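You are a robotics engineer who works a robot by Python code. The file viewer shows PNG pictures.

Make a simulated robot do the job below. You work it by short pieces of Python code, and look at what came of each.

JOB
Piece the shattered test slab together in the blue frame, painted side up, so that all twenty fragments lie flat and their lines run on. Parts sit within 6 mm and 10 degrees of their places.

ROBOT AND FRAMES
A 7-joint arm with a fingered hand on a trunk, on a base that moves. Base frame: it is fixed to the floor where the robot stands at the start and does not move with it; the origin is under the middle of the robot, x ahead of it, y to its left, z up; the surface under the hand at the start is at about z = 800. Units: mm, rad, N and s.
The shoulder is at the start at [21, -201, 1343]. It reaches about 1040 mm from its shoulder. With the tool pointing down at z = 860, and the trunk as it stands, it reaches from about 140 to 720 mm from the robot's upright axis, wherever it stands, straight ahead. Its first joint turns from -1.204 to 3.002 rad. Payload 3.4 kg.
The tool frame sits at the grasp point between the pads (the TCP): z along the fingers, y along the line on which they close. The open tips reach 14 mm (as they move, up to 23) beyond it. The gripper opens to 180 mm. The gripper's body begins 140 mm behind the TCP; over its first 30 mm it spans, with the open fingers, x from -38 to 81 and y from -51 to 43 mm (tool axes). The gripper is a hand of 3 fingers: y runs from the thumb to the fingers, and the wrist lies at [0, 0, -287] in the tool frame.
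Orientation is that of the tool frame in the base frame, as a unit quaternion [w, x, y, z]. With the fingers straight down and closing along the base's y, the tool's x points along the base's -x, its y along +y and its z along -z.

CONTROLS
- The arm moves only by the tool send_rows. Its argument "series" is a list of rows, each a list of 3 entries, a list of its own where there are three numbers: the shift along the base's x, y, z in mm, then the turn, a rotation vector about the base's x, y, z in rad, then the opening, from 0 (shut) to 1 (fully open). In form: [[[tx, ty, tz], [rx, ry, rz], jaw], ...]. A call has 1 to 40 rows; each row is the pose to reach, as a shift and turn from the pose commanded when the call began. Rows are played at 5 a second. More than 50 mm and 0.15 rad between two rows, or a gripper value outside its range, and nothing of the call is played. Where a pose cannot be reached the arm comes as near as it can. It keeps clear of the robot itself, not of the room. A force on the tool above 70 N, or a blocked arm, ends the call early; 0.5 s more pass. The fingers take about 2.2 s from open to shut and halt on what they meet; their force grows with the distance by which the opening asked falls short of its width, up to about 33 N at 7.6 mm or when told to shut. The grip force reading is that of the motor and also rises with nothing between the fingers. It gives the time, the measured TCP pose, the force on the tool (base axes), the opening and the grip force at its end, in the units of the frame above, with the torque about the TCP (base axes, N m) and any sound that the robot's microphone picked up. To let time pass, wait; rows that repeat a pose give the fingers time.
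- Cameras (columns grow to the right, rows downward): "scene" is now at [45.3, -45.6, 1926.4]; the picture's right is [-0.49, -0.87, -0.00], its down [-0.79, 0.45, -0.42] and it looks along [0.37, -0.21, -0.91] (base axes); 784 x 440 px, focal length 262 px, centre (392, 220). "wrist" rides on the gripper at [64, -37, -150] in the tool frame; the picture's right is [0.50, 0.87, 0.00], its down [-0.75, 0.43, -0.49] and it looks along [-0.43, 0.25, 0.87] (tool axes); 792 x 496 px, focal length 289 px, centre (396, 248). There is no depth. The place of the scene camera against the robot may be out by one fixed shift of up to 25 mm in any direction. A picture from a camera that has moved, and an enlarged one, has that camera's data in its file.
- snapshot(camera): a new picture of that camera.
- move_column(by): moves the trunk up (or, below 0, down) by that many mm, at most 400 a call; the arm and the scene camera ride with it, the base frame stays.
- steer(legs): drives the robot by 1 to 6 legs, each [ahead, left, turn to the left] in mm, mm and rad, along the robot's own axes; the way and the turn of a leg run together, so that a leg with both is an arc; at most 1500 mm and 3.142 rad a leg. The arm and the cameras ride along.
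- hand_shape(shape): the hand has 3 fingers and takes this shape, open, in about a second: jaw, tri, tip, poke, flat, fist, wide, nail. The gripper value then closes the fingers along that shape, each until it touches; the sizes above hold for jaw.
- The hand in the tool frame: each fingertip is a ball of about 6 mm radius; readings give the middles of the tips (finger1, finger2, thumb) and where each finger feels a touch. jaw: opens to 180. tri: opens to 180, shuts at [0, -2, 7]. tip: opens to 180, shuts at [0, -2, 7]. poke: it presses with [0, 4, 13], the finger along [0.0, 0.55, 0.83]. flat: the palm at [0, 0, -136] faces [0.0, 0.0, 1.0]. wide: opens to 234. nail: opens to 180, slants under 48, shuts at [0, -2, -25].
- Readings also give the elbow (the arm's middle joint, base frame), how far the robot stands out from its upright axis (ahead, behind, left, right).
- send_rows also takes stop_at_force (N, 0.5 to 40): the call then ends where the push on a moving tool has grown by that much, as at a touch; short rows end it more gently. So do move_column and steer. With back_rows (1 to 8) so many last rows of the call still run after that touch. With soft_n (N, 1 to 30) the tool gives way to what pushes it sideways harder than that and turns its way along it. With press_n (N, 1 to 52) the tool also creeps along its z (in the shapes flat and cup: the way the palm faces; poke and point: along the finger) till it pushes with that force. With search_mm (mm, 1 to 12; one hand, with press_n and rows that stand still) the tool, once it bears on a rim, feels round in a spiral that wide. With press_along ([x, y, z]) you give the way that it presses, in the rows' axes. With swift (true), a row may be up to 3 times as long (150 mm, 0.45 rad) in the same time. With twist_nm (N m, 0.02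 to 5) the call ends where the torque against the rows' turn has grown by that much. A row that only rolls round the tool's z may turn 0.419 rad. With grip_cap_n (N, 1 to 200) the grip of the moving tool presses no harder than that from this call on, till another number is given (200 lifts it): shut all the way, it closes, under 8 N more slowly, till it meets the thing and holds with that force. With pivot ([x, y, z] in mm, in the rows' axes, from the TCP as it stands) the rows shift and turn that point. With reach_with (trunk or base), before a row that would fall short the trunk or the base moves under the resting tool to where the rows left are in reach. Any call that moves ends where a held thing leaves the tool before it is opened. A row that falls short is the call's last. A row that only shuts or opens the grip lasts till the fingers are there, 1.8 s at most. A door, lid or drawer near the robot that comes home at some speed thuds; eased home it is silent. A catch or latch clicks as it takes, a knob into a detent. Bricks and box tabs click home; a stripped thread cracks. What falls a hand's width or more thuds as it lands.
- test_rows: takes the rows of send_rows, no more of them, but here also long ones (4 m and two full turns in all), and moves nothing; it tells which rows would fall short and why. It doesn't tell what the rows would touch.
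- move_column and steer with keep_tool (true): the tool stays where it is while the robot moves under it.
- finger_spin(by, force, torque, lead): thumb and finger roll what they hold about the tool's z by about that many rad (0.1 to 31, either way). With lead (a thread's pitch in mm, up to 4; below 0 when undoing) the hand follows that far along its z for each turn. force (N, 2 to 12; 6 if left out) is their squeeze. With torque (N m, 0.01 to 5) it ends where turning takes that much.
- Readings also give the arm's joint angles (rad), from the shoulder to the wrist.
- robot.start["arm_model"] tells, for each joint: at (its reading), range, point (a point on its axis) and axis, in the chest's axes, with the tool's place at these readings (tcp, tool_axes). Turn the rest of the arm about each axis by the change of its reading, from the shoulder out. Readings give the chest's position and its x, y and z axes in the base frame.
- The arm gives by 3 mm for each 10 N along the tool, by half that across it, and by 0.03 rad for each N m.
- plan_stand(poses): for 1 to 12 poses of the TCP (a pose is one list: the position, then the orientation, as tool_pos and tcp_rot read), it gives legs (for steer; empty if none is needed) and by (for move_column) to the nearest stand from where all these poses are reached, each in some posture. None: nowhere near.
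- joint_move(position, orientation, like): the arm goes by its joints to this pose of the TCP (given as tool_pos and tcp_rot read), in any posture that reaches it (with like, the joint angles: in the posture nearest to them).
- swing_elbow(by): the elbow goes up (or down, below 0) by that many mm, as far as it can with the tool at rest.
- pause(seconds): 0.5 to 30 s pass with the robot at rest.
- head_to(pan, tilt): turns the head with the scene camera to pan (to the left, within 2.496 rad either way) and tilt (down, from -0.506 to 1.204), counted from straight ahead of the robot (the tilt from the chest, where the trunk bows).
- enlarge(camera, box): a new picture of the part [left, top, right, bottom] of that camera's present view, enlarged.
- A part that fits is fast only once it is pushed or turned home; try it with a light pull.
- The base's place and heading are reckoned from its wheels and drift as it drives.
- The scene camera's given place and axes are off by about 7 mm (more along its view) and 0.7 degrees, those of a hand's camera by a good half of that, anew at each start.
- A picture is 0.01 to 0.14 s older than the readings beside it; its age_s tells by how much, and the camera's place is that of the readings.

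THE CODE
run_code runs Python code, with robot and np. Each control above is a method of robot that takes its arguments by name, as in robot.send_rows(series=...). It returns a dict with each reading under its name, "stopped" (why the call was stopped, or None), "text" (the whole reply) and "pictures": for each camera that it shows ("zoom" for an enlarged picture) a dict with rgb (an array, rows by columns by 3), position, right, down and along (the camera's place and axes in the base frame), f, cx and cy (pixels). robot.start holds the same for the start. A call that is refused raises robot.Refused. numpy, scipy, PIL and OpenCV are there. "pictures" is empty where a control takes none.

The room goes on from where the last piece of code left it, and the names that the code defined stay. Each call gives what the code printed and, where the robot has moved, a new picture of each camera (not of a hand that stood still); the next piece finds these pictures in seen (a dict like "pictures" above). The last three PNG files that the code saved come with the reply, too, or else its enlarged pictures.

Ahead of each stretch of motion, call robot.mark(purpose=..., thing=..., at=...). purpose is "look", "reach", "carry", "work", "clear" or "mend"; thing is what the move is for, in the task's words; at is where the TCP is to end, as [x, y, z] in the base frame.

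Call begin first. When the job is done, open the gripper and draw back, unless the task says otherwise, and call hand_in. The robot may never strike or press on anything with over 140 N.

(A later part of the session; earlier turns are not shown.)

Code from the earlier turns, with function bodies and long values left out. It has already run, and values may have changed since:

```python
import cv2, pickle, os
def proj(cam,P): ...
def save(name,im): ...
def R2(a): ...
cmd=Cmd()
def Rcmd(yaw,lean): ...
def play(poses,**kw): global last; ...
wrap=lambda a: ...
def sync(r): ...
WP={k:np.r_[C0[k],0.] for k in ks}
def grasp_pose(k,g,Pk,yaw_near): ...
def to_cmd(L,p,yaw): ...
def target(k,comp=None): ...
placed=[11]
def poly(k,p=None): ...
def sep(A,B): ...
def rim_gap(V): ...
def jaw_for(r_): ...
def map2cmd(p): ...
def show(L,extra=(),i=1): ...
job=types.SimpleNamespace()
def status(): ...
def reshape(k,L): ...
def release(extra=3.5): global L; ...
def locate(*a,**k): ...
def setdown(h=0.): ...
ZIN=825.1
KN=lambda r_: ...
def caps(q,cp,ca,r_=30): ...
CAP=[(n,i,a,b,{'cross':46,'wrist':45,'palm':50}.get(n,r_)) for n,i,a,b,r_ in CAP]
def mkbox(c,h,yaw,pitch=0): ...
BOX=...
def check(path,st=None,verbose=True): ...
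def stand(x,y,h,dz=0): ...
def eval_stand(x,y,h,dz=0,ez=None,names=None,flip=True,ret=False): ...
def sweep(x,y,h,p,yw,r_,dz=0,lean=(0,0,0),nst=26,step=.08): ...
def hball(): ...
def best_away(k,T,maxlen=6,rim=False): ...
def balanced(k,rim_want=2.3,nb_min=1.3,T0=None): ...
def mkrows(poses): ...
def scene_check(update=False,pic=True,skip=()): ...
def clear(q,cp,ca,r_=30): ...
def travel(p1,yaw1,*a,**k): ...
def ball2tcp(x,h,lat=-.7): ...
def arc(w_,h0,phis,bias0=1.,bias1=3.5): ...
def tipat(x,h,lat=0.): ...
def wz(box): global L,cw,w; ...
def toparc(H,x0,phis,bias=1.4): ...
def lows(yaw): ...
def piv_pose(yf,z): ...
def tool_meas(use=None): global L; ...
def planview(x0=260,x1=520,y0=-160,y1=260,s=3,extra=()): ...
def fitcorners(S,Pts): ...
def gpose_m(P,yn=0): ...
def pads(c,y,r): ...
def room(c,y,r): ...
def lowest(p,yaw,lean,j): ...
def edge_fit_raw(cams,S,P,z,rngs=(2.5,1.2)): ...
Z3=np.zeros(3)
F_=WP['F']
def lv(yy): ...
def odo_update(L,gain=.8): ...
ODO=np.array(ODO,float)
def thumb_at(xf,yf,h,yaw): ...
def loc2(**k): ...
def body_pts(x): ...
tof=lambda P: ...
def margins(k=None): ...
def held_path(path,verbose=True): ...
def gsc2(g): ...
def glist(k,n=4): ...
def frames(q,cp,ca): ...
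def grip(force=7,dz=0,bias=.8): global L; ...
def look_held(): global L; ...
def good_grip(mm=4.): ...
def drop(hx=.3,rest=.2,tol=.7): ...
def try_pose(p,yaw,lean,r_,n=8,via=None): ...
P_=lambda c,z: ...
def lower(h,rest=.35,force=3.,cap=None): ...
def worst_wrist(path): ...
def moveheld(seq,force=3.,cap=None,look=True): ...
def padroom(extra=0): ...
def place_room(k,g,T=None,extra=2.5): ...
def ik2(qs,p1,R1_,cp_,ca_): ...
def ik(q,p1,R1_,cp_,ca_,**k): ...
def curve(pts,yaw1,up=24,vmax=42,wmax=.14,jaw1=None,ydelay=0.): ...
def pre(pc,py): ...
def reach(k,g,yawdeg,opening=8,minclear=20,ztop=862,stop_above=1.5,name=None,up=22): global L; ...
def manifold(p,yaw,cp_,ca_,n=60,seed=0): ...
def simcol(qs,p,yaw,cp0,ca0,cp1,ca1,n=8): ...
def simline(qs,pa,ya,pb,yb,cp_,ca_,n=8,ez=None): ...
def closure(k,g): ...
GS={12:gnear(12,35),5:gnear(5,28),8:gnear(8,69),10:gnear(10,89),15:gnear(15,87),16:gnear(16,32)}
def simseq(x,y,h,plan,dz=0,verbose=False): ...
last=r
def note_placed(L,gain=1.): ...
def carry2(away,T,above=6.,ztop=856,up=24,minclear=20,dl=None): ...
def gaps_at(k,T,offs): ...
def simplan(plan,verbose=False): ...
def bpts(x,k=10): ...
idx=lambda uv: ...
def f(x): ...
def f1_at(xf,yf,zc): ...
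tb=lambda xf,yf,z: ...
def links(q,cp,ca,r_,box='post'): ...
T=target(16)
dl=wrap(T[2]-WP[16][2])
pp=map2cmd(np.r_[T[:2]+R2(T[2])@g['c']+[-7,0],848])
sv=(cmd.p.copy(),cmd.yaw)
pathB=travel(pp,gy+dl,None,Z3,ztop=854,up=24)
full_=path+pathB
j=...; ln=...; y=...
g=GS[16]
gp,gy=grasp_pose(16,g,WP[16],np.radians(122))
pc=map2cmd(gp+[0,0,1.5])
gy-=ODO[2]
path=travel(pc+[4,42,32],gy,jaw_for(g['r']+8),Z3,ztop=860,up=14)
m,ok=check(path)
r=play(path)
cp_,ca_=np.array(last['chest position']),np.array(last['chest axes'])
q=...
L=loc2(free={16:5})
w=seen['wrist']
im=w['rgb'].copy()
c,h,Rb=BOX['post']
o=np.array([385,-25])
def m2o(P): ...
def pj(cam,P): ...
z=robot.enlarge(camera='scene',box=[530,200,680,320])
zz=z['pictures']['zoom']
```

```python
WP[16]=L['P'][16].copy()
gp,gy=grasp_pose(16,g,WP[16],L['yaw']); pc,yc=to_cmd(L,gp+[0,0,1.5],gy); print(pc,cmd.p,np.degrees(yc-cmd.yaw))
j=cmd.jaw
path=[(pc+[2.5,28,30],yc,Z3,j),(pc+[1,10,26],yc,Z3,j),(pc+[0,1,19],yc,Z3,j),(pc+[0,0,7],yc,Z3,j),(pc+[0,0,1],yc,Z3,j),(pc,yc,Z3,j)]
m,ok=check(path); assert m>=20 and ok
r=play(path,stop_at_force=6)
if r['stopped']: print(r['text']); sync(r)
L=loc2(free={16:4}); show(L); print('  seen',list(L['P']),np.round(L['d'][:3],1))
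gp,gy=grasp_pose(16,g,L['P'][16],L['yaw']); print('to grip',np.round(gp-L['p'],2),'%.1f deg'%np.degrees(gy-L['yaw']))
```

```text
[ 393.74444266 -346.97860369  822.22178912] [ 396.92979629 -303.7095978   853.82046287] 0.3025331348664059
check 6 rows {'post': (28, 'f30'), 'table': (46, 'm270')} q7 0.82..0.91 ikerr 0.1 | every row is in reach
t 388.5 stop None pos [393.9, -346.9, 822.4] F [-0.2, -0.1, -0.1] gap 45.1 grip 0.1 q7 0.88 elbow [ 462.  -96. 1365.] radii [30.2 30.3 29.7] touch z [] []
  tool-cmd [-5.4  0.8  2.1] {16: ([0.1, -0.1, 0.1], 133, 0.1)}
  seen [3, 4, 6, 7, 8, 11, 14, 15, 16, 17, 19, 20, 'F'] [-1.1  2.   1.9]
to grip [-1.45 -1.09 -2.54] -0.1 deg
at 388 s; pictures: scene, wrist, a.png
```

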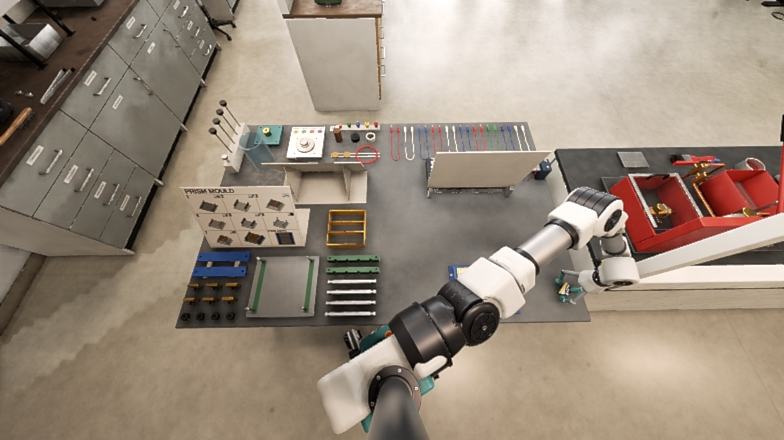

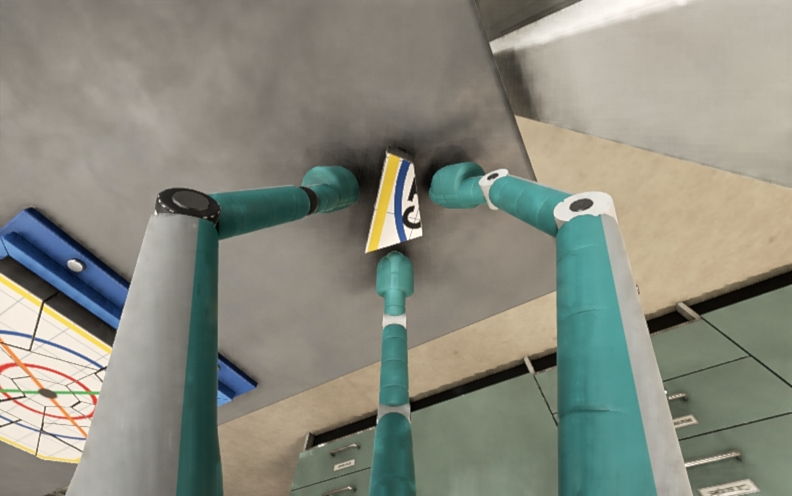

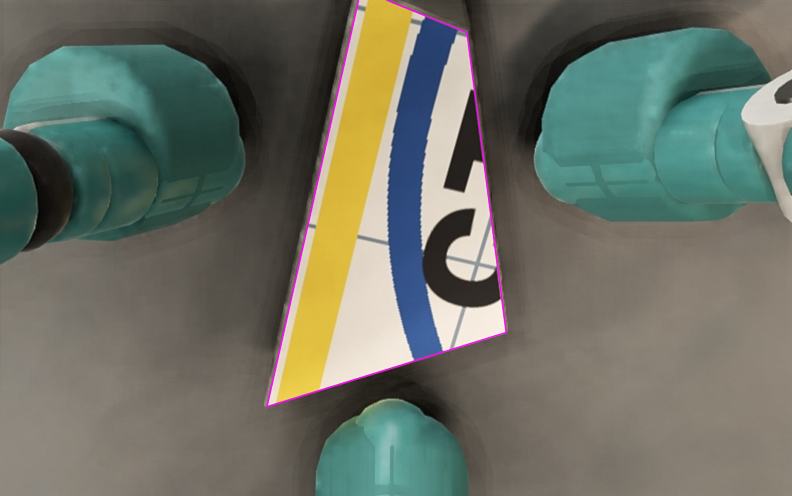

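```python
reshape(16,L); grip(8,bias=0); print(good_grip())
T=balanced(16,rim_want=2.5,nb_min=1.1); aw=best_away(16,T,maxlen=8); gaps_at(16,T,((0,0),aw*.5,aw))
```

```text
reshape 16 [[-0.03, -0.05], [-0.01, -0.09], [0.03, -0.09], [-0.04, -0.02]]
t 390.3 stop None pos [393.4, -348.1, 821.6] F [-0.3, -0.1, 0.1] gap 25.8 grip 6.3 q7 0.88 elbow [ 461.  -96. 1367.] radii [19.8 20.  19.5] touch z [7.1, 7.1, 7.3] []
  tool-cmd [-4.9  1.4  1.6] {16: ([0.1, 0.2, -1.3], 115, 0.11)}
held [ 5.13 -3.77  1.23] depth 6.0
contacts (edge, margin, off face) [(1, 18.1, 0.1), (2, 17.3, 0.8), (3, 29.8, 1.0)]
True
balanced [-0.08 -0.65 -0.02] {19: 1.5, 14: 0.28, 4: 0.81, 2: 0.51} rim [1.44]
away [-7.6 -2.5] [2.9 1.7 1.1]
(0, 0) {19: 1.5, 14: 0.28, 4: 0.81, 2: 0.51} rim [1.44]
[-3.80422607 -1.23606798] {19: 5.47, 14: 1.86, 4: 2.03, 2: 1.71} rim [-2.41]
[-7.60845213 -2.47213595] {14: 3.44, 4: 3.85, 2: 2.92} rim [-6.27]
at 390 s; pictures: scene, wrist, a.png
```

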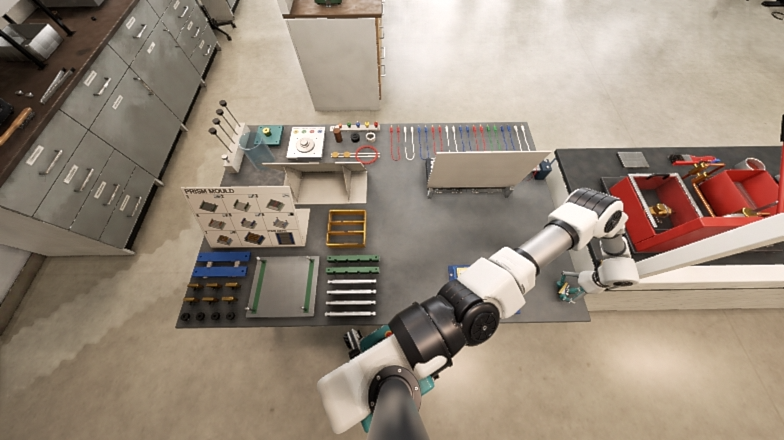

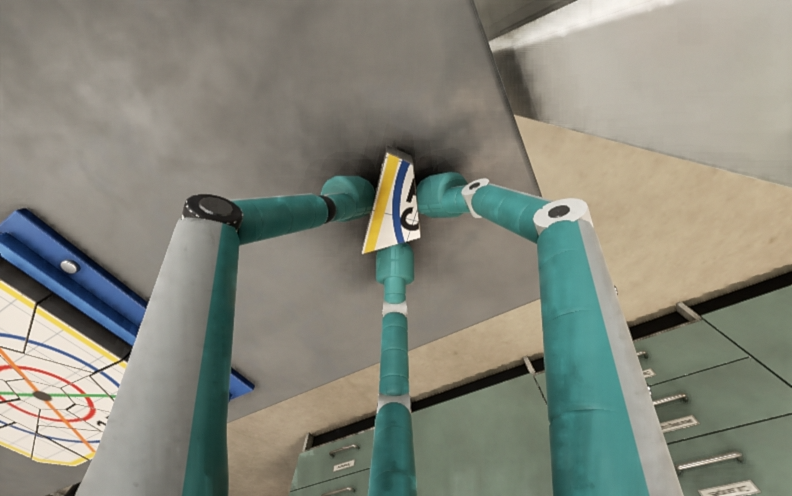

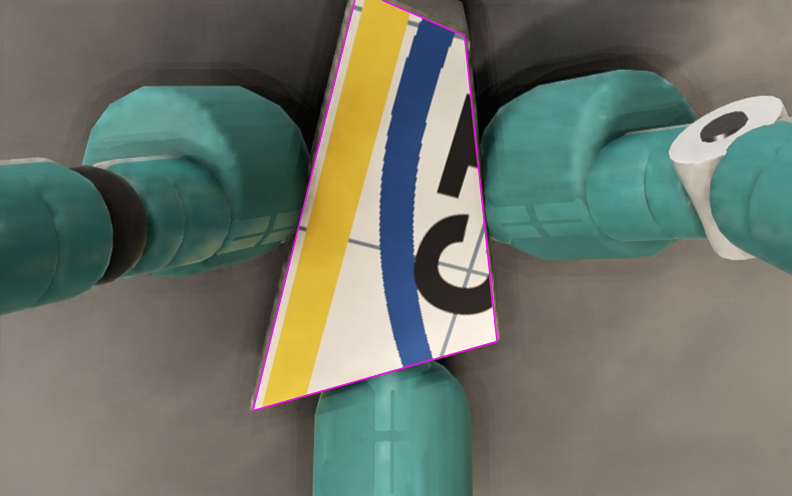

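```python
assert good_grip(); print(np.degrees(wrap(T[2]-WP[16][2])))
carry2(aw,T,above=6.,ztop=854)
```

```text
135.45058317144304
check 22 rows {'post': (39, 'cam'), 'table': (51, 'm270')} q7 -2.04..0.90 ikerr 0.2 | every row is in reach
t 395.1 stop None pos [314.9, -55.3, 851.0] F [-0.8, 0.1, -1.1] gap 26.2 grip 5.8 q7 -1.98 elbow [ 296. -139. 1490.] radii [18.1 17.8 19.3] touch z [7.1, 6.9, 7.5] []
  off target [-8.88 -0.47] -2.19 deg above seat 24.0 gaps(paint) {19: 8.87, 14: 1.17, 4: 5.64, 2: 5.62} rim [-8.63] ball over neighbours 12.1
  seen {2: 108, 3: 77, 4: 86, 5: 101, 6: 74, 7: 122, 8: 71, 9: 91, 11: 50, 12: 152, 13: 51, 14: 162, 15: 182, 17: 109, 18: 159, 19: 41, 20: 56, 'F': 102, 1: 117, 10: 141, 16: 106} d [ 1.  -0.2  0.4] tilt [-0.3  0.6]
[0.649, 2.166, -2.046, 2.225, -2.224, 0.29, -1.976]
contacts (edge, margin, off face) [(1, 16.9, 0.6), (2, 16.0, 0.9), (3, 27.8, 0.8)]
[11.8 11.9  2.4]
at 395 s; pictures: scene, wrist, a.png
```

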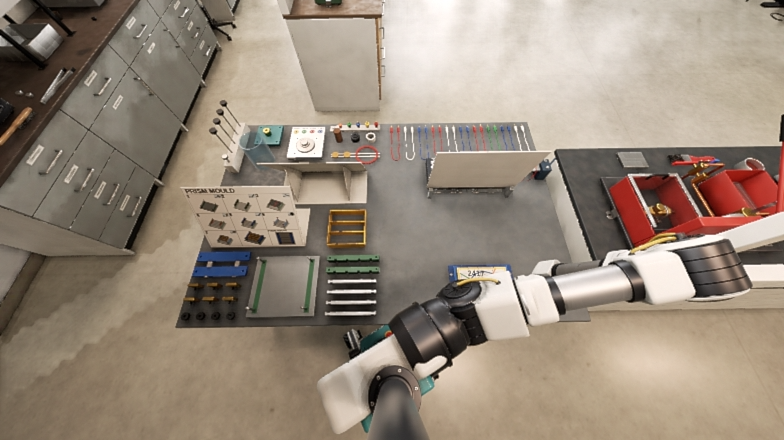

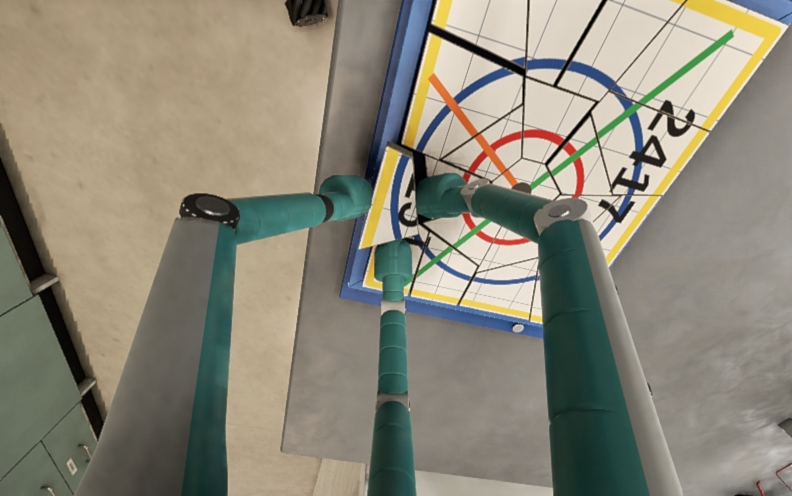

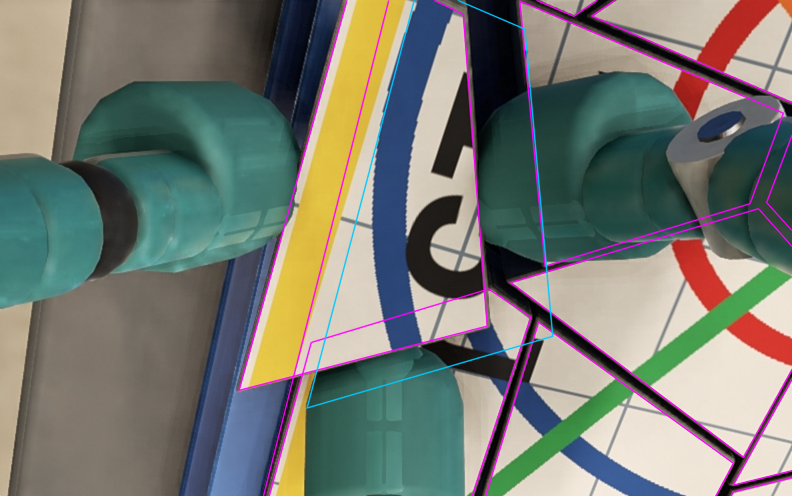

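```python
odo_update(L); h=max(hball()); a_=job.away; print(h,a_)
gaps_at(16,job.T,((0,0),a_*.5,a_))
moveheld([(a_,23),(a_,19.5),(a_,15.5),(a_*.9,h+1.3),(a_*.55,h+1.),(a_*.25,h+.9)],cap=4.5); margins(); print(np.round(hball(),1)); status()
```

```text
11.905125648945614 [-7.60845213 -2.47213595]
(0, 0) {19: 1.42, 14: 0.14, 4: 1.23, 2: 1.2} rim [1.44]
[-3.80422607 -1.23606798] {19: 5.39, 14: 1.72, 4: 2.44, 2: 2.41} rim [-2.41]
[-7.60845213 -2.47213595] {14: 3.3, 4: 3.87, 2: 3.62} rim [-6.27]
t 396.9 stop None pos [323.2, -55.4, 840.3] F [0.7, 0.4, -0.4] gap 26.9 grip 3.4 q7 -1.98 elbow [ 307. -144. 1474.] radii [20.  18.2 19.3] touch z [6.8, 6.6, 7.1] []
  off target [-1.02 -0.63] 1.63 deg above seat 12.1 gaps(paint) {19: 2.42, 14: 0.97, 4: 1.53, 2: 0.95, 10: 9.82} rim [-0.45] ball over neighbours 0.6
  seen {2: 78, 3: 91, 4: 114, 5: 100, 6: 67, 7: 121, 8: 68, 9: 78, 11: 59, 12: 144, 13: 29, 14: 157, 15: 181, 17: 99, 18: 157, 19: 35, 20: 77, 'F': 113, 1: 102, 10: 104, 16: 109} d [-0.8  0.2 -0.3] tilt [0.5 0.2]
contacts (edge, margin, off face) [(1, 15.7, 0.0), (2, 17.8, 1.1), (3, 28.2, 0.9)]
[11.4 11.5  2. ]
{11: ([0.5, -0.0], 0.1), 13: ([0.1, -0.6], -0.5), 7: ([-0.1, -0.9], 0.5), 19: ([-0.1, -1.0], 0.6), 17: ([0.7, -1.0], 0.2), 6: ([-0.2, 0.2], 0.6), 14: ([0.2, -2.1], 0.7), 1: ([1.4, -1.1], -0.3), 4: ([0.6, 0.1], -0.3), 3: ([-0.3, 0.3], -0.3), 2: ([-0.4, -0.6], -1.0), 20: ([0.5, -0.0], 0.2), 9: ([-0.7, -0.4], -0.4), 18: ([0.2, -0.9], -0.5), 12: ([0.4, -1.4], -0.5), 5: ([1.2, -0.9], 0.1), 8: ([0.2, -1.4], 0.3), 10: ([-0.4, 0.2], 0.8), 15: ([0.3, 1.2], -0.0)}
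at 397 s; pictures: scene, wrist, a.png
```

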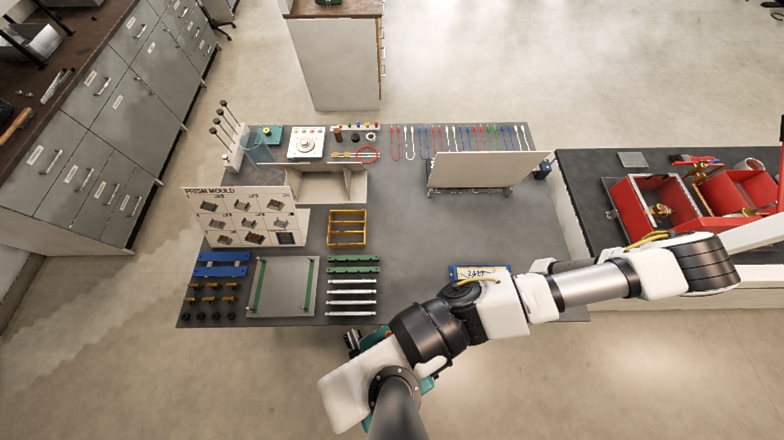

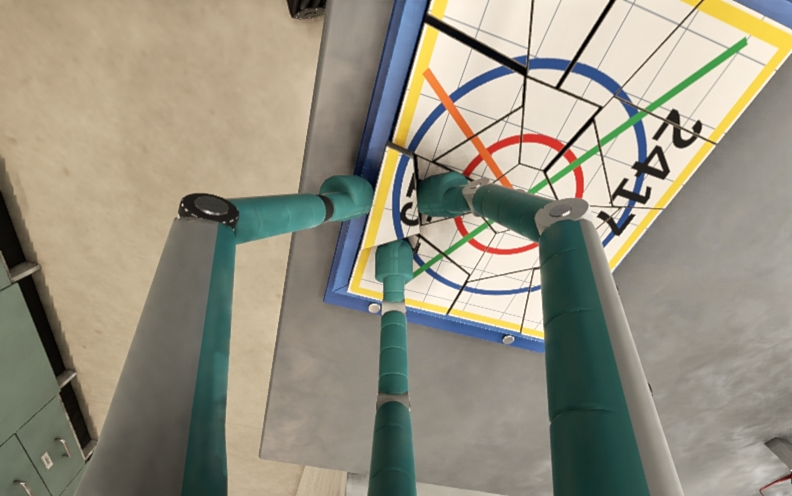

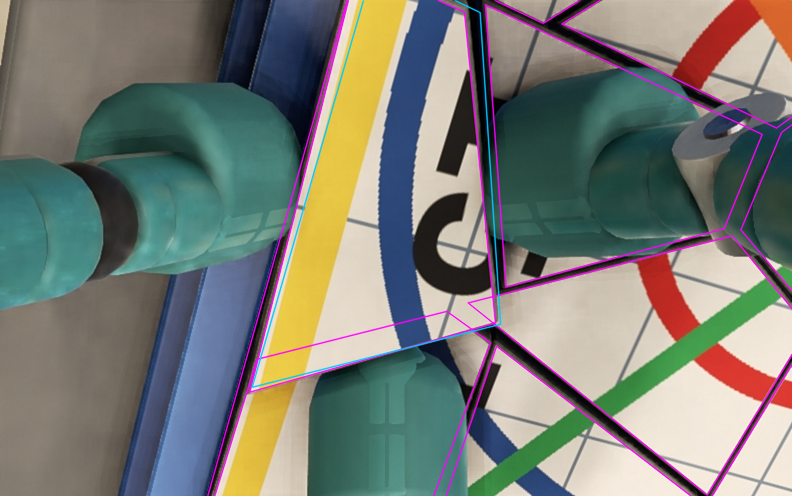

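```python
print(np.round(rim_gap(poly(16,L['P'][16])),2)); print(tof(np.c_[poly(16,L['P'][16]),np.zeros(4)]))
for j in (14,2,10,6): print(j,np.round(np.sort(rim_gap(poly(j)))[:3],2))
gaps_at(16,job.T,((0,0),(.5,.5),(1,.7),(1.2,1.),(1.5,1.2)))
print([(a,b,round(float(sep(poly(a),poly(b))),2)) for a in (14,19,2,4) for b in placed if a!=b and sep(poly(a),poly(b))<5])
```

```text
[139.22  44.57  -0.45  56.25 104.47]
[[-85.8   0.6   0. ]
 [-71.7  -0.9   0. ]
 [-53.9 -39.6   0. ]
 [-84.  -60.5   0. ]]
14 [ 1.41 19.32 50.38]
2 [  0.49   0.59 101.57]
10 [ 1.55 35.67 94.14]
6 [0.74 0.84 1.31]
(0, 0) {19: 1.33, 14: 0.1, 4: 1.26, 2: 1.62} rim [1.44]
(0.5, 0.5) {19: 0.67, 14: -0.44, 4: 1.38, 2: 1.73} rim [1.96]
(1, 0.7) {19: 0.13, 14: -0.68, 4: 1.25, 2: 1.61} rim [2.47]
(1.2, 1.0) {19: -0.18, 14: -1.0, 4: 1.38, 2: 1.74} rim [2.68]
(1.5, 1.2) {19: -0.54, 14: -1.22, 4: 1.37, 2: 1.73} rim [2.99]
[(14, 7, 1.9), (14, 19, 0.98), (14, 17, 1.39), (14, 6, 3.98), (14, 8, 2.14), (19, 11, 2.41), (19, 17, 1.59), (19, 14, 0.98), (19, 4, 0.98), (2, 4, 2.71), (2, 10, 1.08), (4, 11, 1.46), (4, 19, 0.98), (4, 3, 0.82), (4, 2, 2.71), (4, 10, 1.85)]
at 397 s; pictures: none, as the robot has not moved
```

```python
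h=max(hball())
moveheld([((.1,.6),h+.5),((.8,1.0),h+.3)],cap=3.5); margins(); print(np.round(hball(),1)); print(np.round(rim_gap(poly(16,L['P'][16])),2)); print(tof(np.c_[poly(16,L['P'][16]),np.zeros(4)])); status()
```

```text
t 397.5 stop None pos [325.7, -54.5, 839.8] F [-0.2, -0.7, -0.4] gap 26.9 grip 3.1 q7 -1.97 elbow [ 307. -144. 1474.] radii [20.  18.2 19.3] touch z [7.4, 6.5, 6.9] []
   big jump ignored 19 [-3.1  0.2 -0. ]
  off target [0.62 0.09] 0.75 deg above seat 12.2 gaps(paint) {19: 0.91, 17: 10.95, 14: 0.82, 4: 1.0, 2: 1.48, 10: 9.31} rim [1.67] ball over neighbours 0.8
  seen {2: 78, 3: 90, 4: 109, 5: 95, 6: 66, 7: 121, 8: 65, 9: 83, 11: 60, 12: 130, 13: 29, 14: 157, 15: 181, 17: 100, 18: 158, 19: 26, 20: 76, 'F': 111, 1: 108, 10: 105, 16: 110} d [-1.5  0.1 -0.8] tilt [0.4 0.6]
contacts (edge, margin, off face) [(1, 16.2, 0.2), (2, 17.4, 1.1), (3, 28.2, 1.5)]
[11.3 11.4  1.9]
[137.72  45.38   1.67  57.16 103.64]
[[-83.6   1.5   0. ]
 [-69.6  -0.2   0. ]
 [-52.4 -39.3   0. ]
 [-82.8 -59.7   0. ]]
{11: ([0.5, -0.0], 0.1), 13: ([0.1, -0.6], -0.5), 7: ([-0.1, -0.9], 0.4), 19: ([-0.1, -1.0], 0.6), 17: ([0.7, -1.0], 0.3), 6: ([-0.2, 0.3], 0.6), 14: ([0.5, -1.4], 0.7), 1: ([1.4, -1.1], -0.3), 4: ([0.6, 0.1], -0.4), 3: ([-0.3, 0.3], -0.3), 2: ([-0.2, -1.0], -0.5), 20: ([0.5, -0.0], 0.2), 9: ([-0.6, -0.4], -0.3), 18: ([0.3, -0.9], -0.5), 12: ([0.5, -1.4], -0.5), 5: ([1.2, -0.9], 0.1), 8: ([0.2, -1.4], 0.3), 10: ([-0.4, 0.2], 0.7), 15: ([0.3, 1.2], -0.0)}
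at 398 s; pictures: scene, wrist, a.png
```

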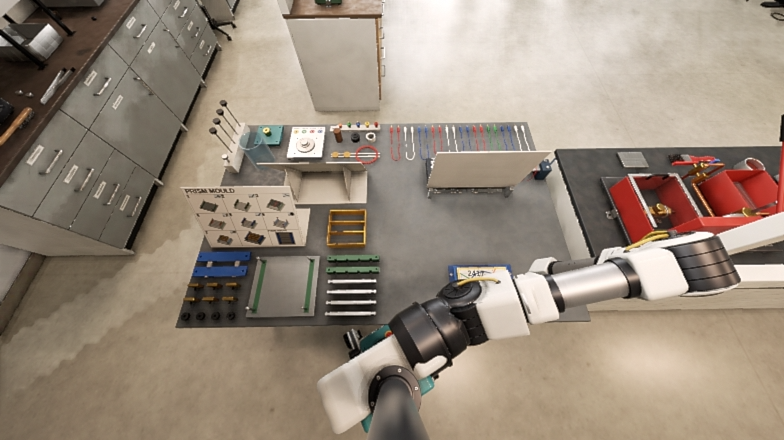

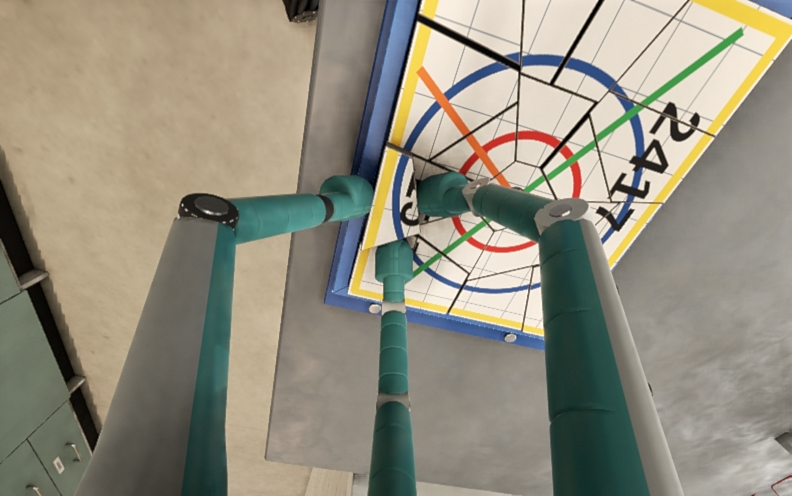

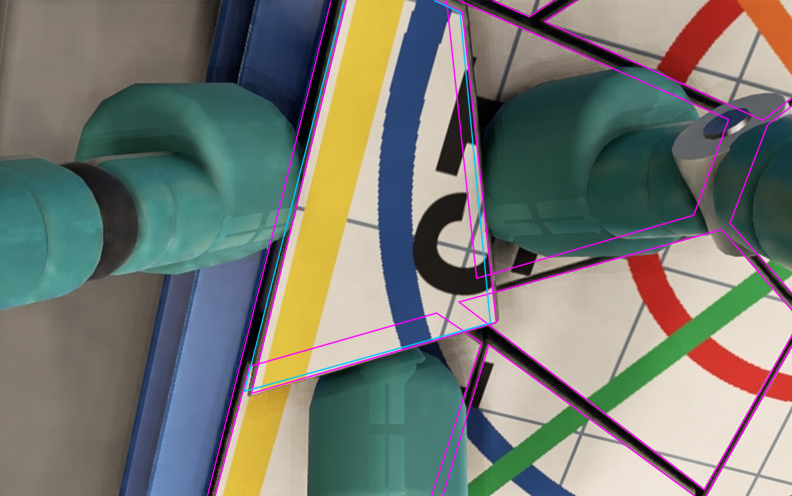

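```python
h=max(hball())
moveheld([((1.3,.9),h+.2)],cap=3.2); margins(); rg=rim_gap(poly(16,L['P'][16])); print(np.round(rg,2)); print(tof(np.c_[poly(16,L['P'][16]),np.zeros(4)])); print(last['force'] if 'force' in last else '')
if rg.min()>=2.0 and np.linalg.norm(L['TL'][16])<2:
    release(extra=2.2); status()
```

```text
t 398.3 stop None pos [325.8, -54.3, 839.4] F [-1.0, -0.8, -0.8] gap 26.9 grip 3.2 q7 -1.95 elbow [ 303. -148. 1479.] radii [20.  18.2 19.3] touch z [6.4, 6.8, 7.4] []
  off target [1.95 1.19] 0.38 deg above seat 11.3 gaps(paint) {19: -2.2, 17: 9.18, 14: 0.77, 4: 1.31, 2: 1.78, 10: 9.38} rim [3.24] ball over neighbours 0.1
  seen {2: 73, 3: 92, 4: 109, 5: 94, 6: 65, 7: 121, 8: 63, 9: 82, 11: 60, 12: 120, 13: 28, 14: 159, 15: 180, 17: 91, 18: 159, 19: 28, 20: 76, 'F': 111, 1: 110, 10: 103, 16: 105} d [-1.4  0.5 -0.9] tilt [0.4 1. ]
contacts (edge, margin, off face) [(1, 16.0, 0.9), (2, 18.1, 1.7), (3, 27.9, 0.3)]
[136.41  46.49   3.24  57.49 102.52]
[[-82.1   2.6   0. ]
 [-68.    0.8   0. ]
 [-51.1 -38.4   0. ]
 [-81.6 -58.6   0. ]]
[-1.0, -0.8, -0.8]
t 399.5 stop None pos [325.8, -54.3, 839.6] F [-0.6, -0.1, -0.2] gap 36.2 grip 0.1 q7 -1.95 elbow [ 303. -148. 1479.] radii [25.  24.8 24.7] touch z [] []
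  on release moved [-1.76 -0.19  0.14] tilt [0.  0.8]
  off target [0.2 1. ] 0.52 deg above seat -0.8 gaps(paint) {19: -2.13, 17: 10.86, 14: 1.19, 4: 2.26, 2: 2.59, 10: 10.27} rim [1.41] ball over neighbours 0.4
{11: ([0.5, -0.0], -0.0), 13: ([0.1, -0.6], -0.5), 7: ([0.1, -0.8], 0.1), 19: ([-4.1, 0.2], 0.5), 17: ([0.7, -1.0], 0.2), 6: ([-0.2, 0.2], 0.6), 14: ([0.5, -0.2], 0.5), 1: ([1.4, -1.1], -0.3), 4: ([0.6, -0.0], -0.0), 3: ([-0.2, 0.3], -0.2), 2: ([-0.2, -1.0], -0.6), 20: ([0.5, -0.1], 0.2), 9: ([-0.6, -0.4], -0.3), 18: ([0.2, -0.9], -0.5), 12: ([0.4, -1.4], -0.5), 5: ([1.2, -1.0], 0.1), 8: ([0.3, -1.3], 0.5), 10: ([-0.4, 0.2], 0.7), 15: ([0.3, 1.2], -0.0), 16: ([0.1, 0.3], 0.5)}
at 400 s; pictures: scene, wrist, a.png
```

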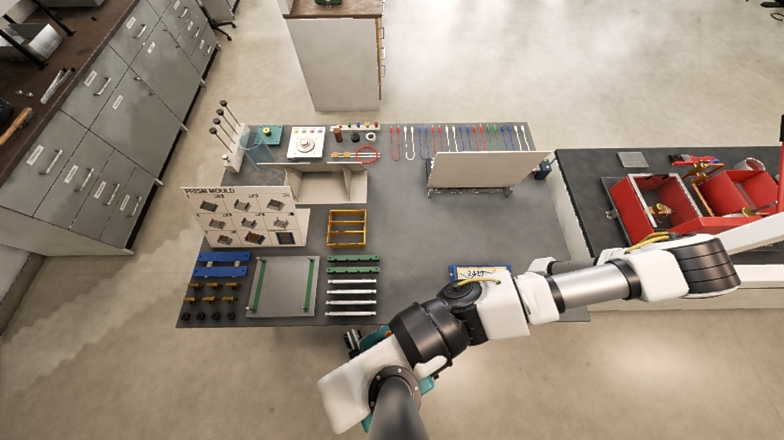

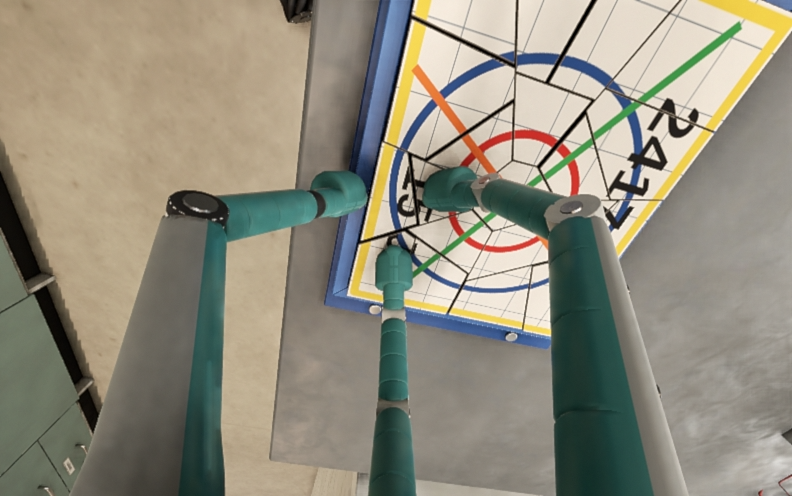

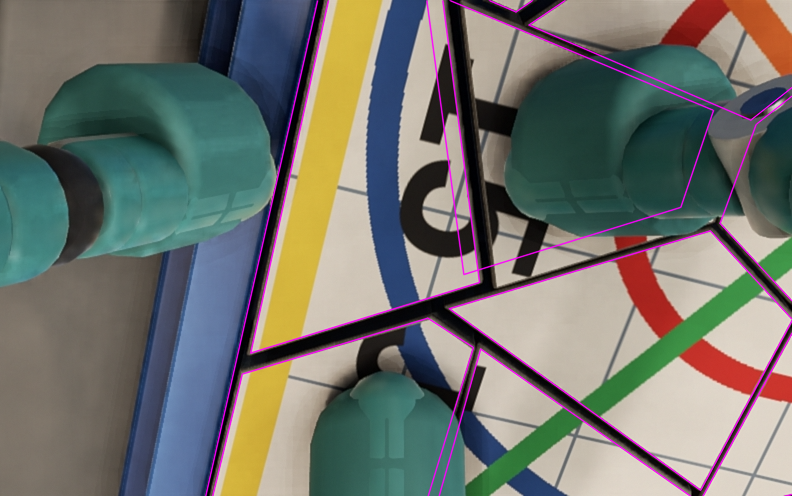

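```python
WP[19]=target(19,1.)+np.array([.3,-.9,np.radians(.5)])
p1=map2cmd(np.array([365.,-35.,965.]))
path=travel(p1,cmd.yaw,1.0,Z3,up=16); m,ok=check(path); assert m>=30 and ok
print([ (np.round(p).tolist(),round(j,2)) for p,y,l,j in path])
robot.mark(purpose='clear',thing='finished slab in the blue frame',at=p1.tolist()); r=play(path)
if r['stopped']: print(r['text']); sync(r)
print(r['text'])
```

```text
check 6 rows {'table': (66, 'm270')} q7 -2.16..-1.98 ikerr 0.0 | every row is in reach
[([326.0, -54.0, 842.0], np.float64(0.21)), ([326.0, -54.0, 853.0], np.float64(0.21)), ([331.0, -51.0, 867.0], np.float64(0.46)), ([346.0, -43.0, 908.0], np.float64(0.7)), ([361.0, -35.0, 950.0], np.float64(0.95)), ([366.0, -33.0, 964.0], np.float64(1.0))]
t 402.4 stop None pos [367.7, -33.7, 964.8] F [0.2, 0.4, 0.1] gap 179.8 grip 0.1 q7 -2.03 elbow [ 439.   13. 1601.] radii [95.9 96.  96.3] touch z [] []
clock: 402.4
tool_pos: [367.7, -33.7, 964.8]
tcp_rot: [0.0, 0.778, 0.628, 0.0]
force: [0.2, 0.4, 0.1]
moment: [0.03, 0.04, -0.01]
finger_gap: 179.8
grip_force: 0.1
shape: jaw
fingertips: [[83.0, 48.0, 8.5], [-83.3, 47.8, 7.9], [-0.3, -96.3, 6.5]]
joint angles: [-0.272, 2.426, -1.454, 2.346, -1.82, -0.206, -2.033]
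elbow: [439.0, 13.4, 1600.8]
joints allow a turn about the tool's z of: [5.061, -2.094]
trunk travel left (down, up): [-449.0, 94.0]
robot x, y, heading: [104.3, 369.0, 0.546]
stands out: [282.0, 288.0, 262.0, 595.0]
chest position: [110.5, 366.0, 1341.4]
chest axes: [[0.8533, 0.5214, -0.0054], [-0.5214, 0.8533, 0.0056], [0.0075, -0.002, 1.0]]
head pan, tilt: [-0.517, 1.127]
stops so far: 1
at 402 s; pictures: scene, wrist
```

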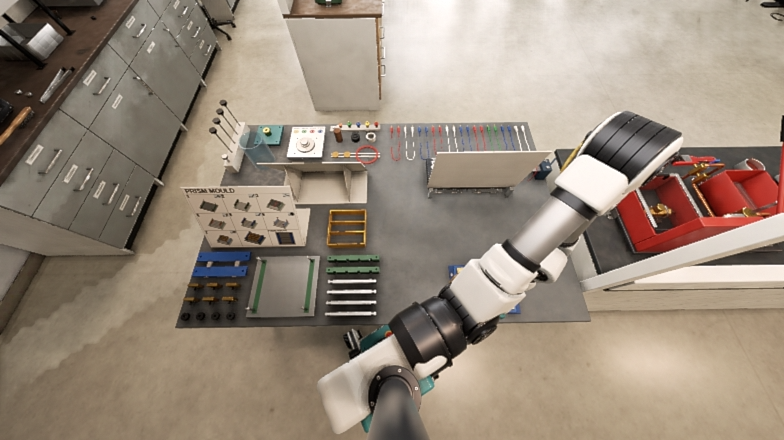

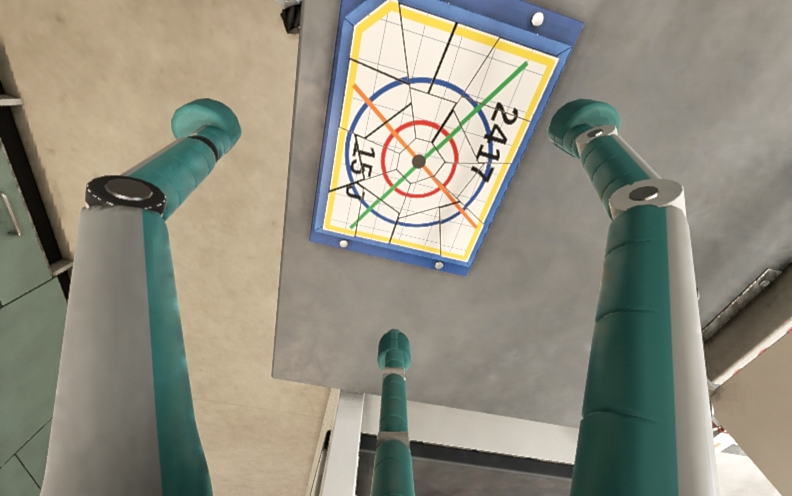

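```python
boxes=[[300,0,590,290]]
z=robot.enlarge(camera='wrist',box=[225,0,665,280]); zz=z['pictures']['zoom']; save('a.png',zz['rgb']); print(zz['rgb'].shape,zz['f'])
```

```text
(496, 792, 3) 512.4
at 402 s; pictures: a.png
```

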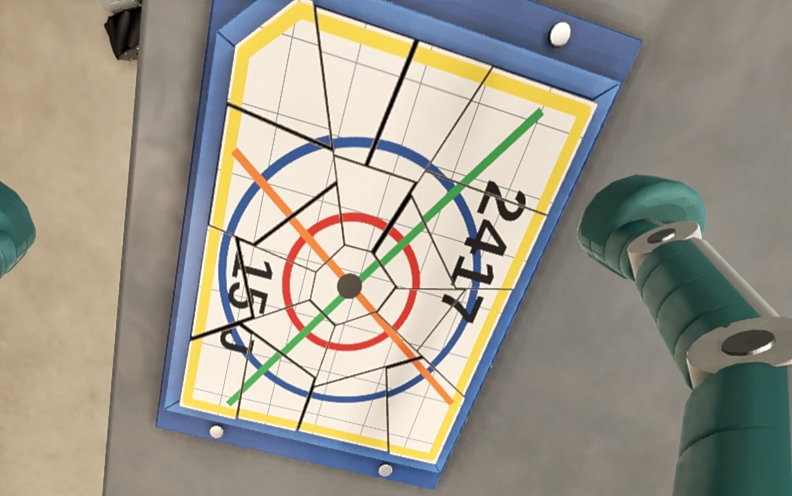

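```python
picsF=[robot.enlarge(camera='wrist',box=[l,t,l+144,t+90])['pictures']['zoom'] for t in (0,65,130,195) for l in (300,390,460)]
L=locate(picsF,free={j:2. for j in placed},sp=3.,first=(6,3,1.5,1.0),verbose=False)
print(np.round(L['d'],2),'F',L['P']['F'],F_)
for j in sorted(placed):
    if j in L['P']:
        e=L['P'][j]-target(j,1.); print(j,np.round(e[:2],1),round(float(np.degrees(wrap(e[2]))),1),L['fits'][j][1]['n'],L['fits'][j][1]['rms'])
    else: print(j,'not seen')
L3=locate(picsF,free={j:2. for j in placed},full3d=list(placed),sp=3.,first=(4,2,1.0),verbose=False)
print({j:(round(float(L3['Z'][j]-ZIN),1),np.round(L3['TL'][j],1).tolist()) for j in sorted(placed) if j in L3['P']})
# mosaic
xs=np.arange(280,465,.2); ys=np.arange(110,-150,-.2); Yg,Xg=np.meshgrid(ys,xs[::-1]); Pg=np.stack([Xg,Yg,np.full_like(Xg,ZIN)],-1); out=np.zeros(Xg.shape+(3,),np.uint8); best=np.full(Xg.shape,-1.)
for c,p0_ in zip(L['cams'],picsF):
    uv,zd=proj(c,Pg); H,W_=p0_['rgb'].shape[:2]; mgn=np.minimum(np.minimum(uv[...,0],W_-1-uv[...,0]),np.minimum(uv[...,1],H-1-uv[...,1])); m_=mgn>np.maximum(best,0)
    im_=cv2.remap(p0_['rgb'],uv[...,0].astype(np.float32),uv[...,1].astype(np.float32),cv2.INTER_LINEAR); out[m_]=im_[m_]; best[m_]=mgn[m_]
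save('a.png',out)
```

```text
[-1.15  0.65 -0.78  0.   -0.    0.  ] F [ 3.89682361e+02 -1.75216910e+01  4.36766899e-02] [ 3.89683720e+02 -1.75184634e+01  4.36855240e-02]
1 [ 1.5 -0.9] -0.2 116 0.08
2 [ 0.1 -0.7] -0.4 156 0.23
3 [-0.1  0.5] -0.2 137 0.13
4 [0.7 0.1] 0.1 124 0.12
5 [ 1.1 -0.8] 0.2 155 0.06
6 [-0.4  0.4] 0.6 140 0.15
7 [ 0.1 -0.6] 0.4 108 0.19
8 [ 0.4 -1. ] 0.7 156 0.26
9 [-0.3 -0.1] -0.3 158 0.11
10 [-0.3  0.4] 0.8 141 0.25
11 [0.6 0.1] -0.3 117 0.15
12 [ 0.5 -1.1] -0.4 183 0.07
13 [ 0.3 -0.5] -0.4 111 0.09
14 [0.5 0. ] 0.5 173 0.06
15 [0.5 1.4] 0.1 180 0.12
16 [0.2 0.8] 0.7 142 0.24
17 [ 0.7 -0.7] 0.4 118 0.09
18 [ 0.4 -0.6] -0.3 157 0.18
19 [ 1.3 -0.1] 0.4 109 0.12
20 [0.8 0. ] 0.3 188 0.08
{1: (-0.0, [0.2, 0.1]), 2: (3.7, [0.3, -1.2]), 3: (1.5, [0.3, 0.3]), 4: (1.0, [0.4, 0.4]), 5: (-0.3, [-0.4, 0.5]), 6: (0.8, [-0.3, 0.5]), 7: (0.2, [-5.5, 4.0]), 8: (4.1, [-5.9, 4.0]), 9: (1.5, [-0.2, -0.4]), 10: (3.9, [-0.1, -1.5]), 11: (1.0, [-2.0, -0.4]), 12: (0.4, [-0.1, 0.2]), 13: (0.8, [-0.5, -0.3]), 14: (-0.1, [1.4, 0.0]), 15: (0.2, [-0.5, -0.0]), 16: (3.2, [3.7, -1.7]), 17: (-0.0, [-0.2, -0.4]), 18: (2.1, [0.4, 0.1]), 19: (0.5, [-0.3, 1.5]), 20: (0.3, [0.2, -0.2])}
at 402 s; pictures: a.png
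```

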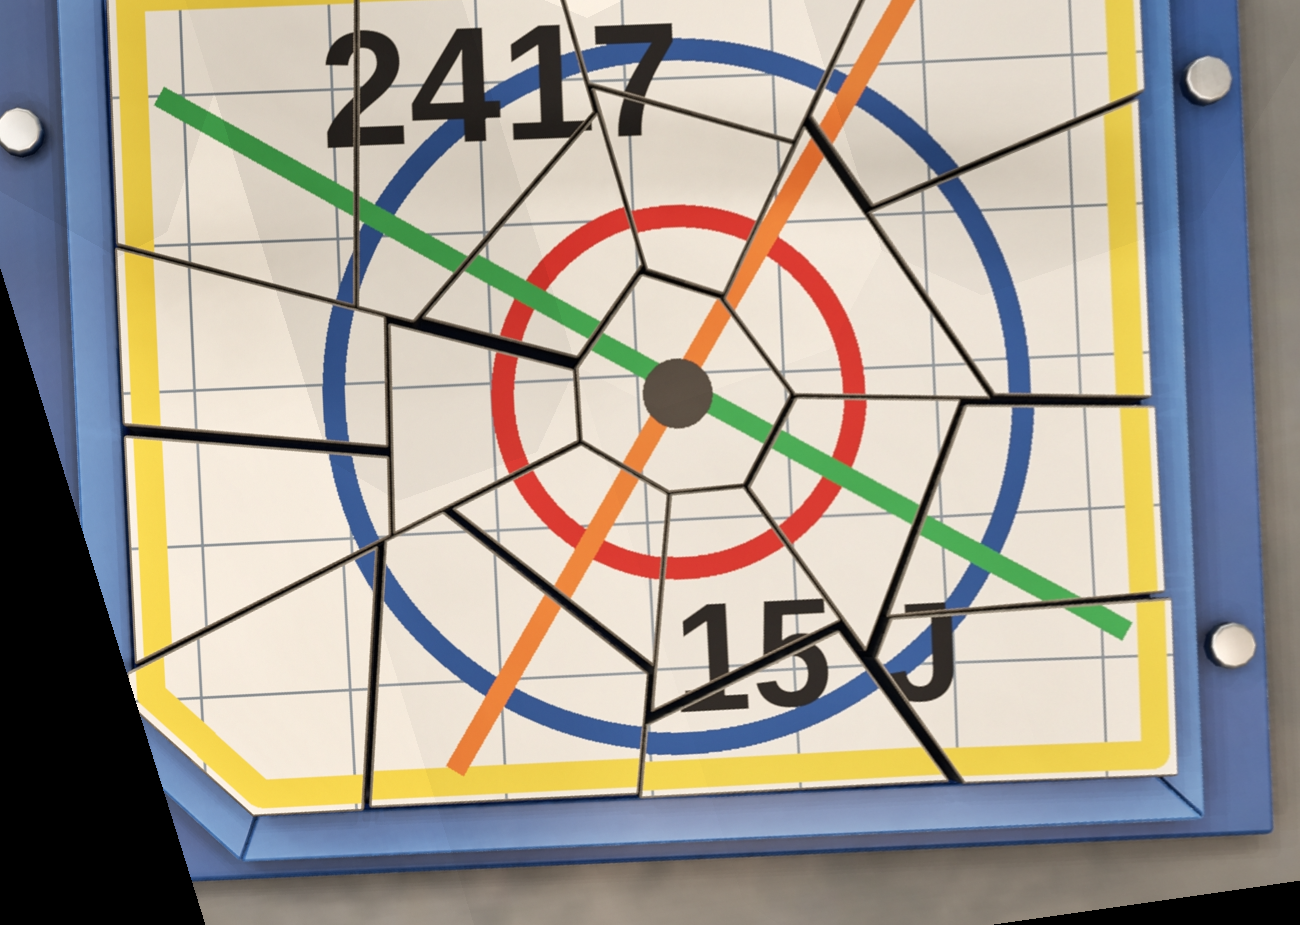

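```python
prev={11:(0.5,0),13:(.1,-.6),7:(.1,-.8),17:(.7,-1.),6:(-.2,.2),14:(.5,-.2),1:(1.4,-1.1),4:(.6,0),3:(-.2,.3),2:(-.2,-1.),20:(.5,-.1),9:(-.6,-.4),18:(.2,-.9),12:(.4,-1.4),5:(1.2,-1.),8:(.3,-1.3),10:(-.4,.2),15:(.3,1.2),16:(.1,.3)}
c2=L['cams'][0]['position']; c1=c2+np.array([325.8-367.7,-54.3+33.7,839.6-964.8])
D={j:(L['P'][j]-target(j,1.))[:2]-np.array(v) for j,v in prev.items()}; m0=np.median(list(D.values()),axis=0); print('common',m0)
for j in sorted(D):
    P=L['P'][j][:2]; s_=(P-c2[:2])/(c2[2]-ZIN)-(P-c1[:2])/(c1[2]-ZIN); print(j,'dz %.1f'%(((D[j]-m0)@s_)/(s_@s_)),'parallax %.2f'%np.linalg.norm(s_),end=' | ')
xs=np.arange(275,510,.25); ys=np.arange(115,-160,-.25); Yg,Xg=np.meshgrid(ys,xs[::-1]); Pg=np.stack([Xg,Yg,np.full_like(Xg,ZIN)],-1); out=np.zeros(Xg.shape+(3,),np.uint8); best=np.full(Xg.shape,-1.)
for c,p0_ in zip(L['cams'],picsF):
    uv,zd=proj(c,Pg); H,W_=p0_['rgb'].shape[:2]; mgn=np.minimum(np.minimum(uv[...,0],W_-1-uv[...,0]),np.minimum(uv[...,1],H-1-uv[...,1])); m_=mgn>np.maximum(best,0)
    im_=cv2.remap(p0_['rgb'],uv[...,0].astype(np.float32),uv[...,1].astype(np.float32),cv2.INTER_LINEAR); out[m_]=im_[m_]; best[m_]=mgn[m_]
save('a.png',out)
z=robot.enlarge(camera='scene',box=[160,85,620,343]); save('b.png',z['pictures']['zoom']['rgb'])
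```

```text
common [0.08050815 0.20843207]
1 dz 0.1 parallax 0.44 | 2 dz -0.2 parallax 0.30 | 3 dz -0.0 parallax 0.43 | 4 dz -0.0 parallax 0.34 | 5 dz 0.4 parallax 0.44 | 6 dz 0.7 parallax 0.28 | 7 dz 0.2 parallax 0.37 | 8 dz -0.0 parallax 0.37 | 9 dz -0.3 parallax 0.57 | 10 dz -0.1 parallax 0.37 | 11 dz 0.0 parallax 0.37 | 12 dz -0.1 parallax 0.56 | 13 dz -0.2 parallax 0.48 | 14 dz 0.4 parallax 0.23 | 15 dz -0.3 parallax 0.49 | 16 dz 0.3 parallax 0.20 | 17 dz 0.3 parallax 0.29 | 18 dz -0.3 parallax 0.53 | 20 dz -0.4 parallax 0.58 |
at 402 s; pictures: a.png, b.png
```

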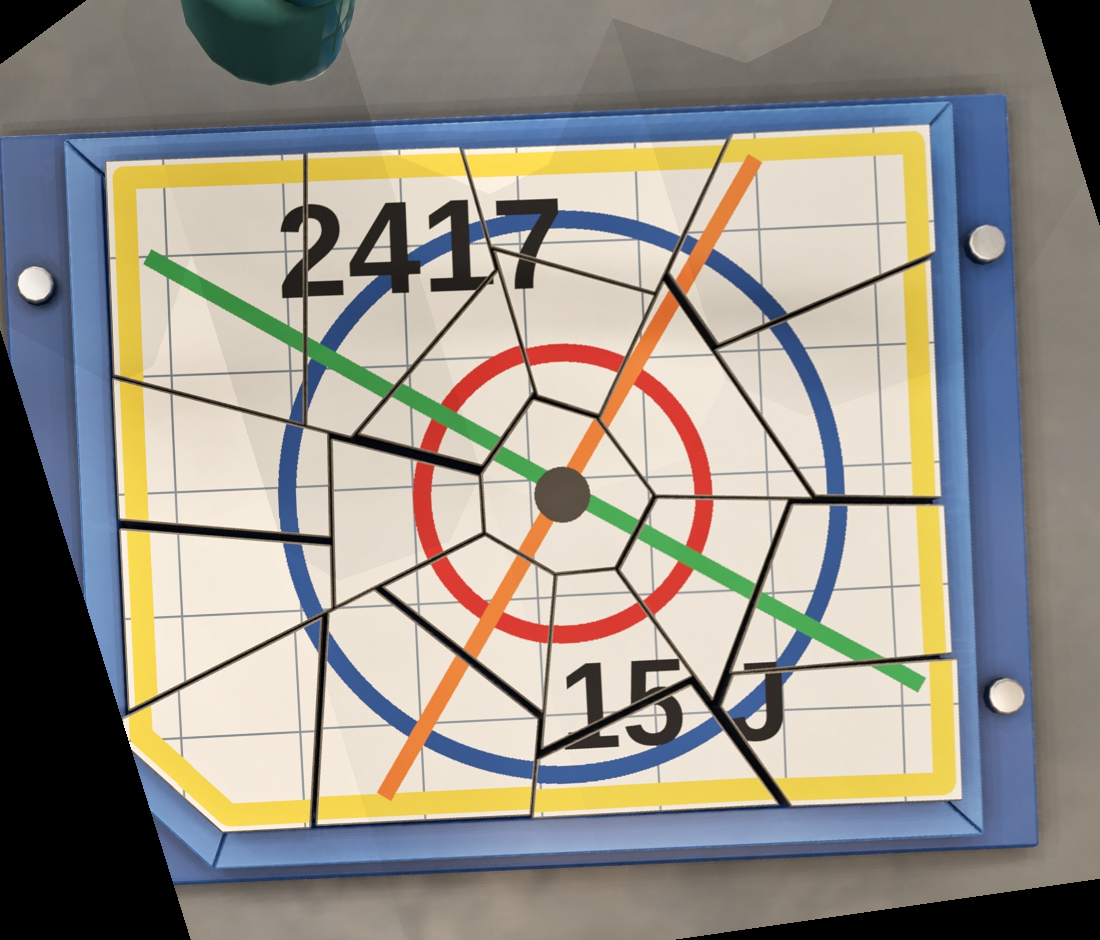

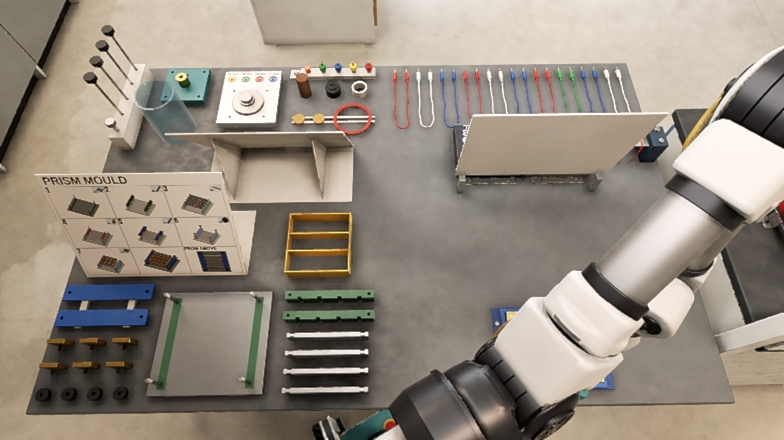

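Request:
hand_in()

```text
Handed in.
```

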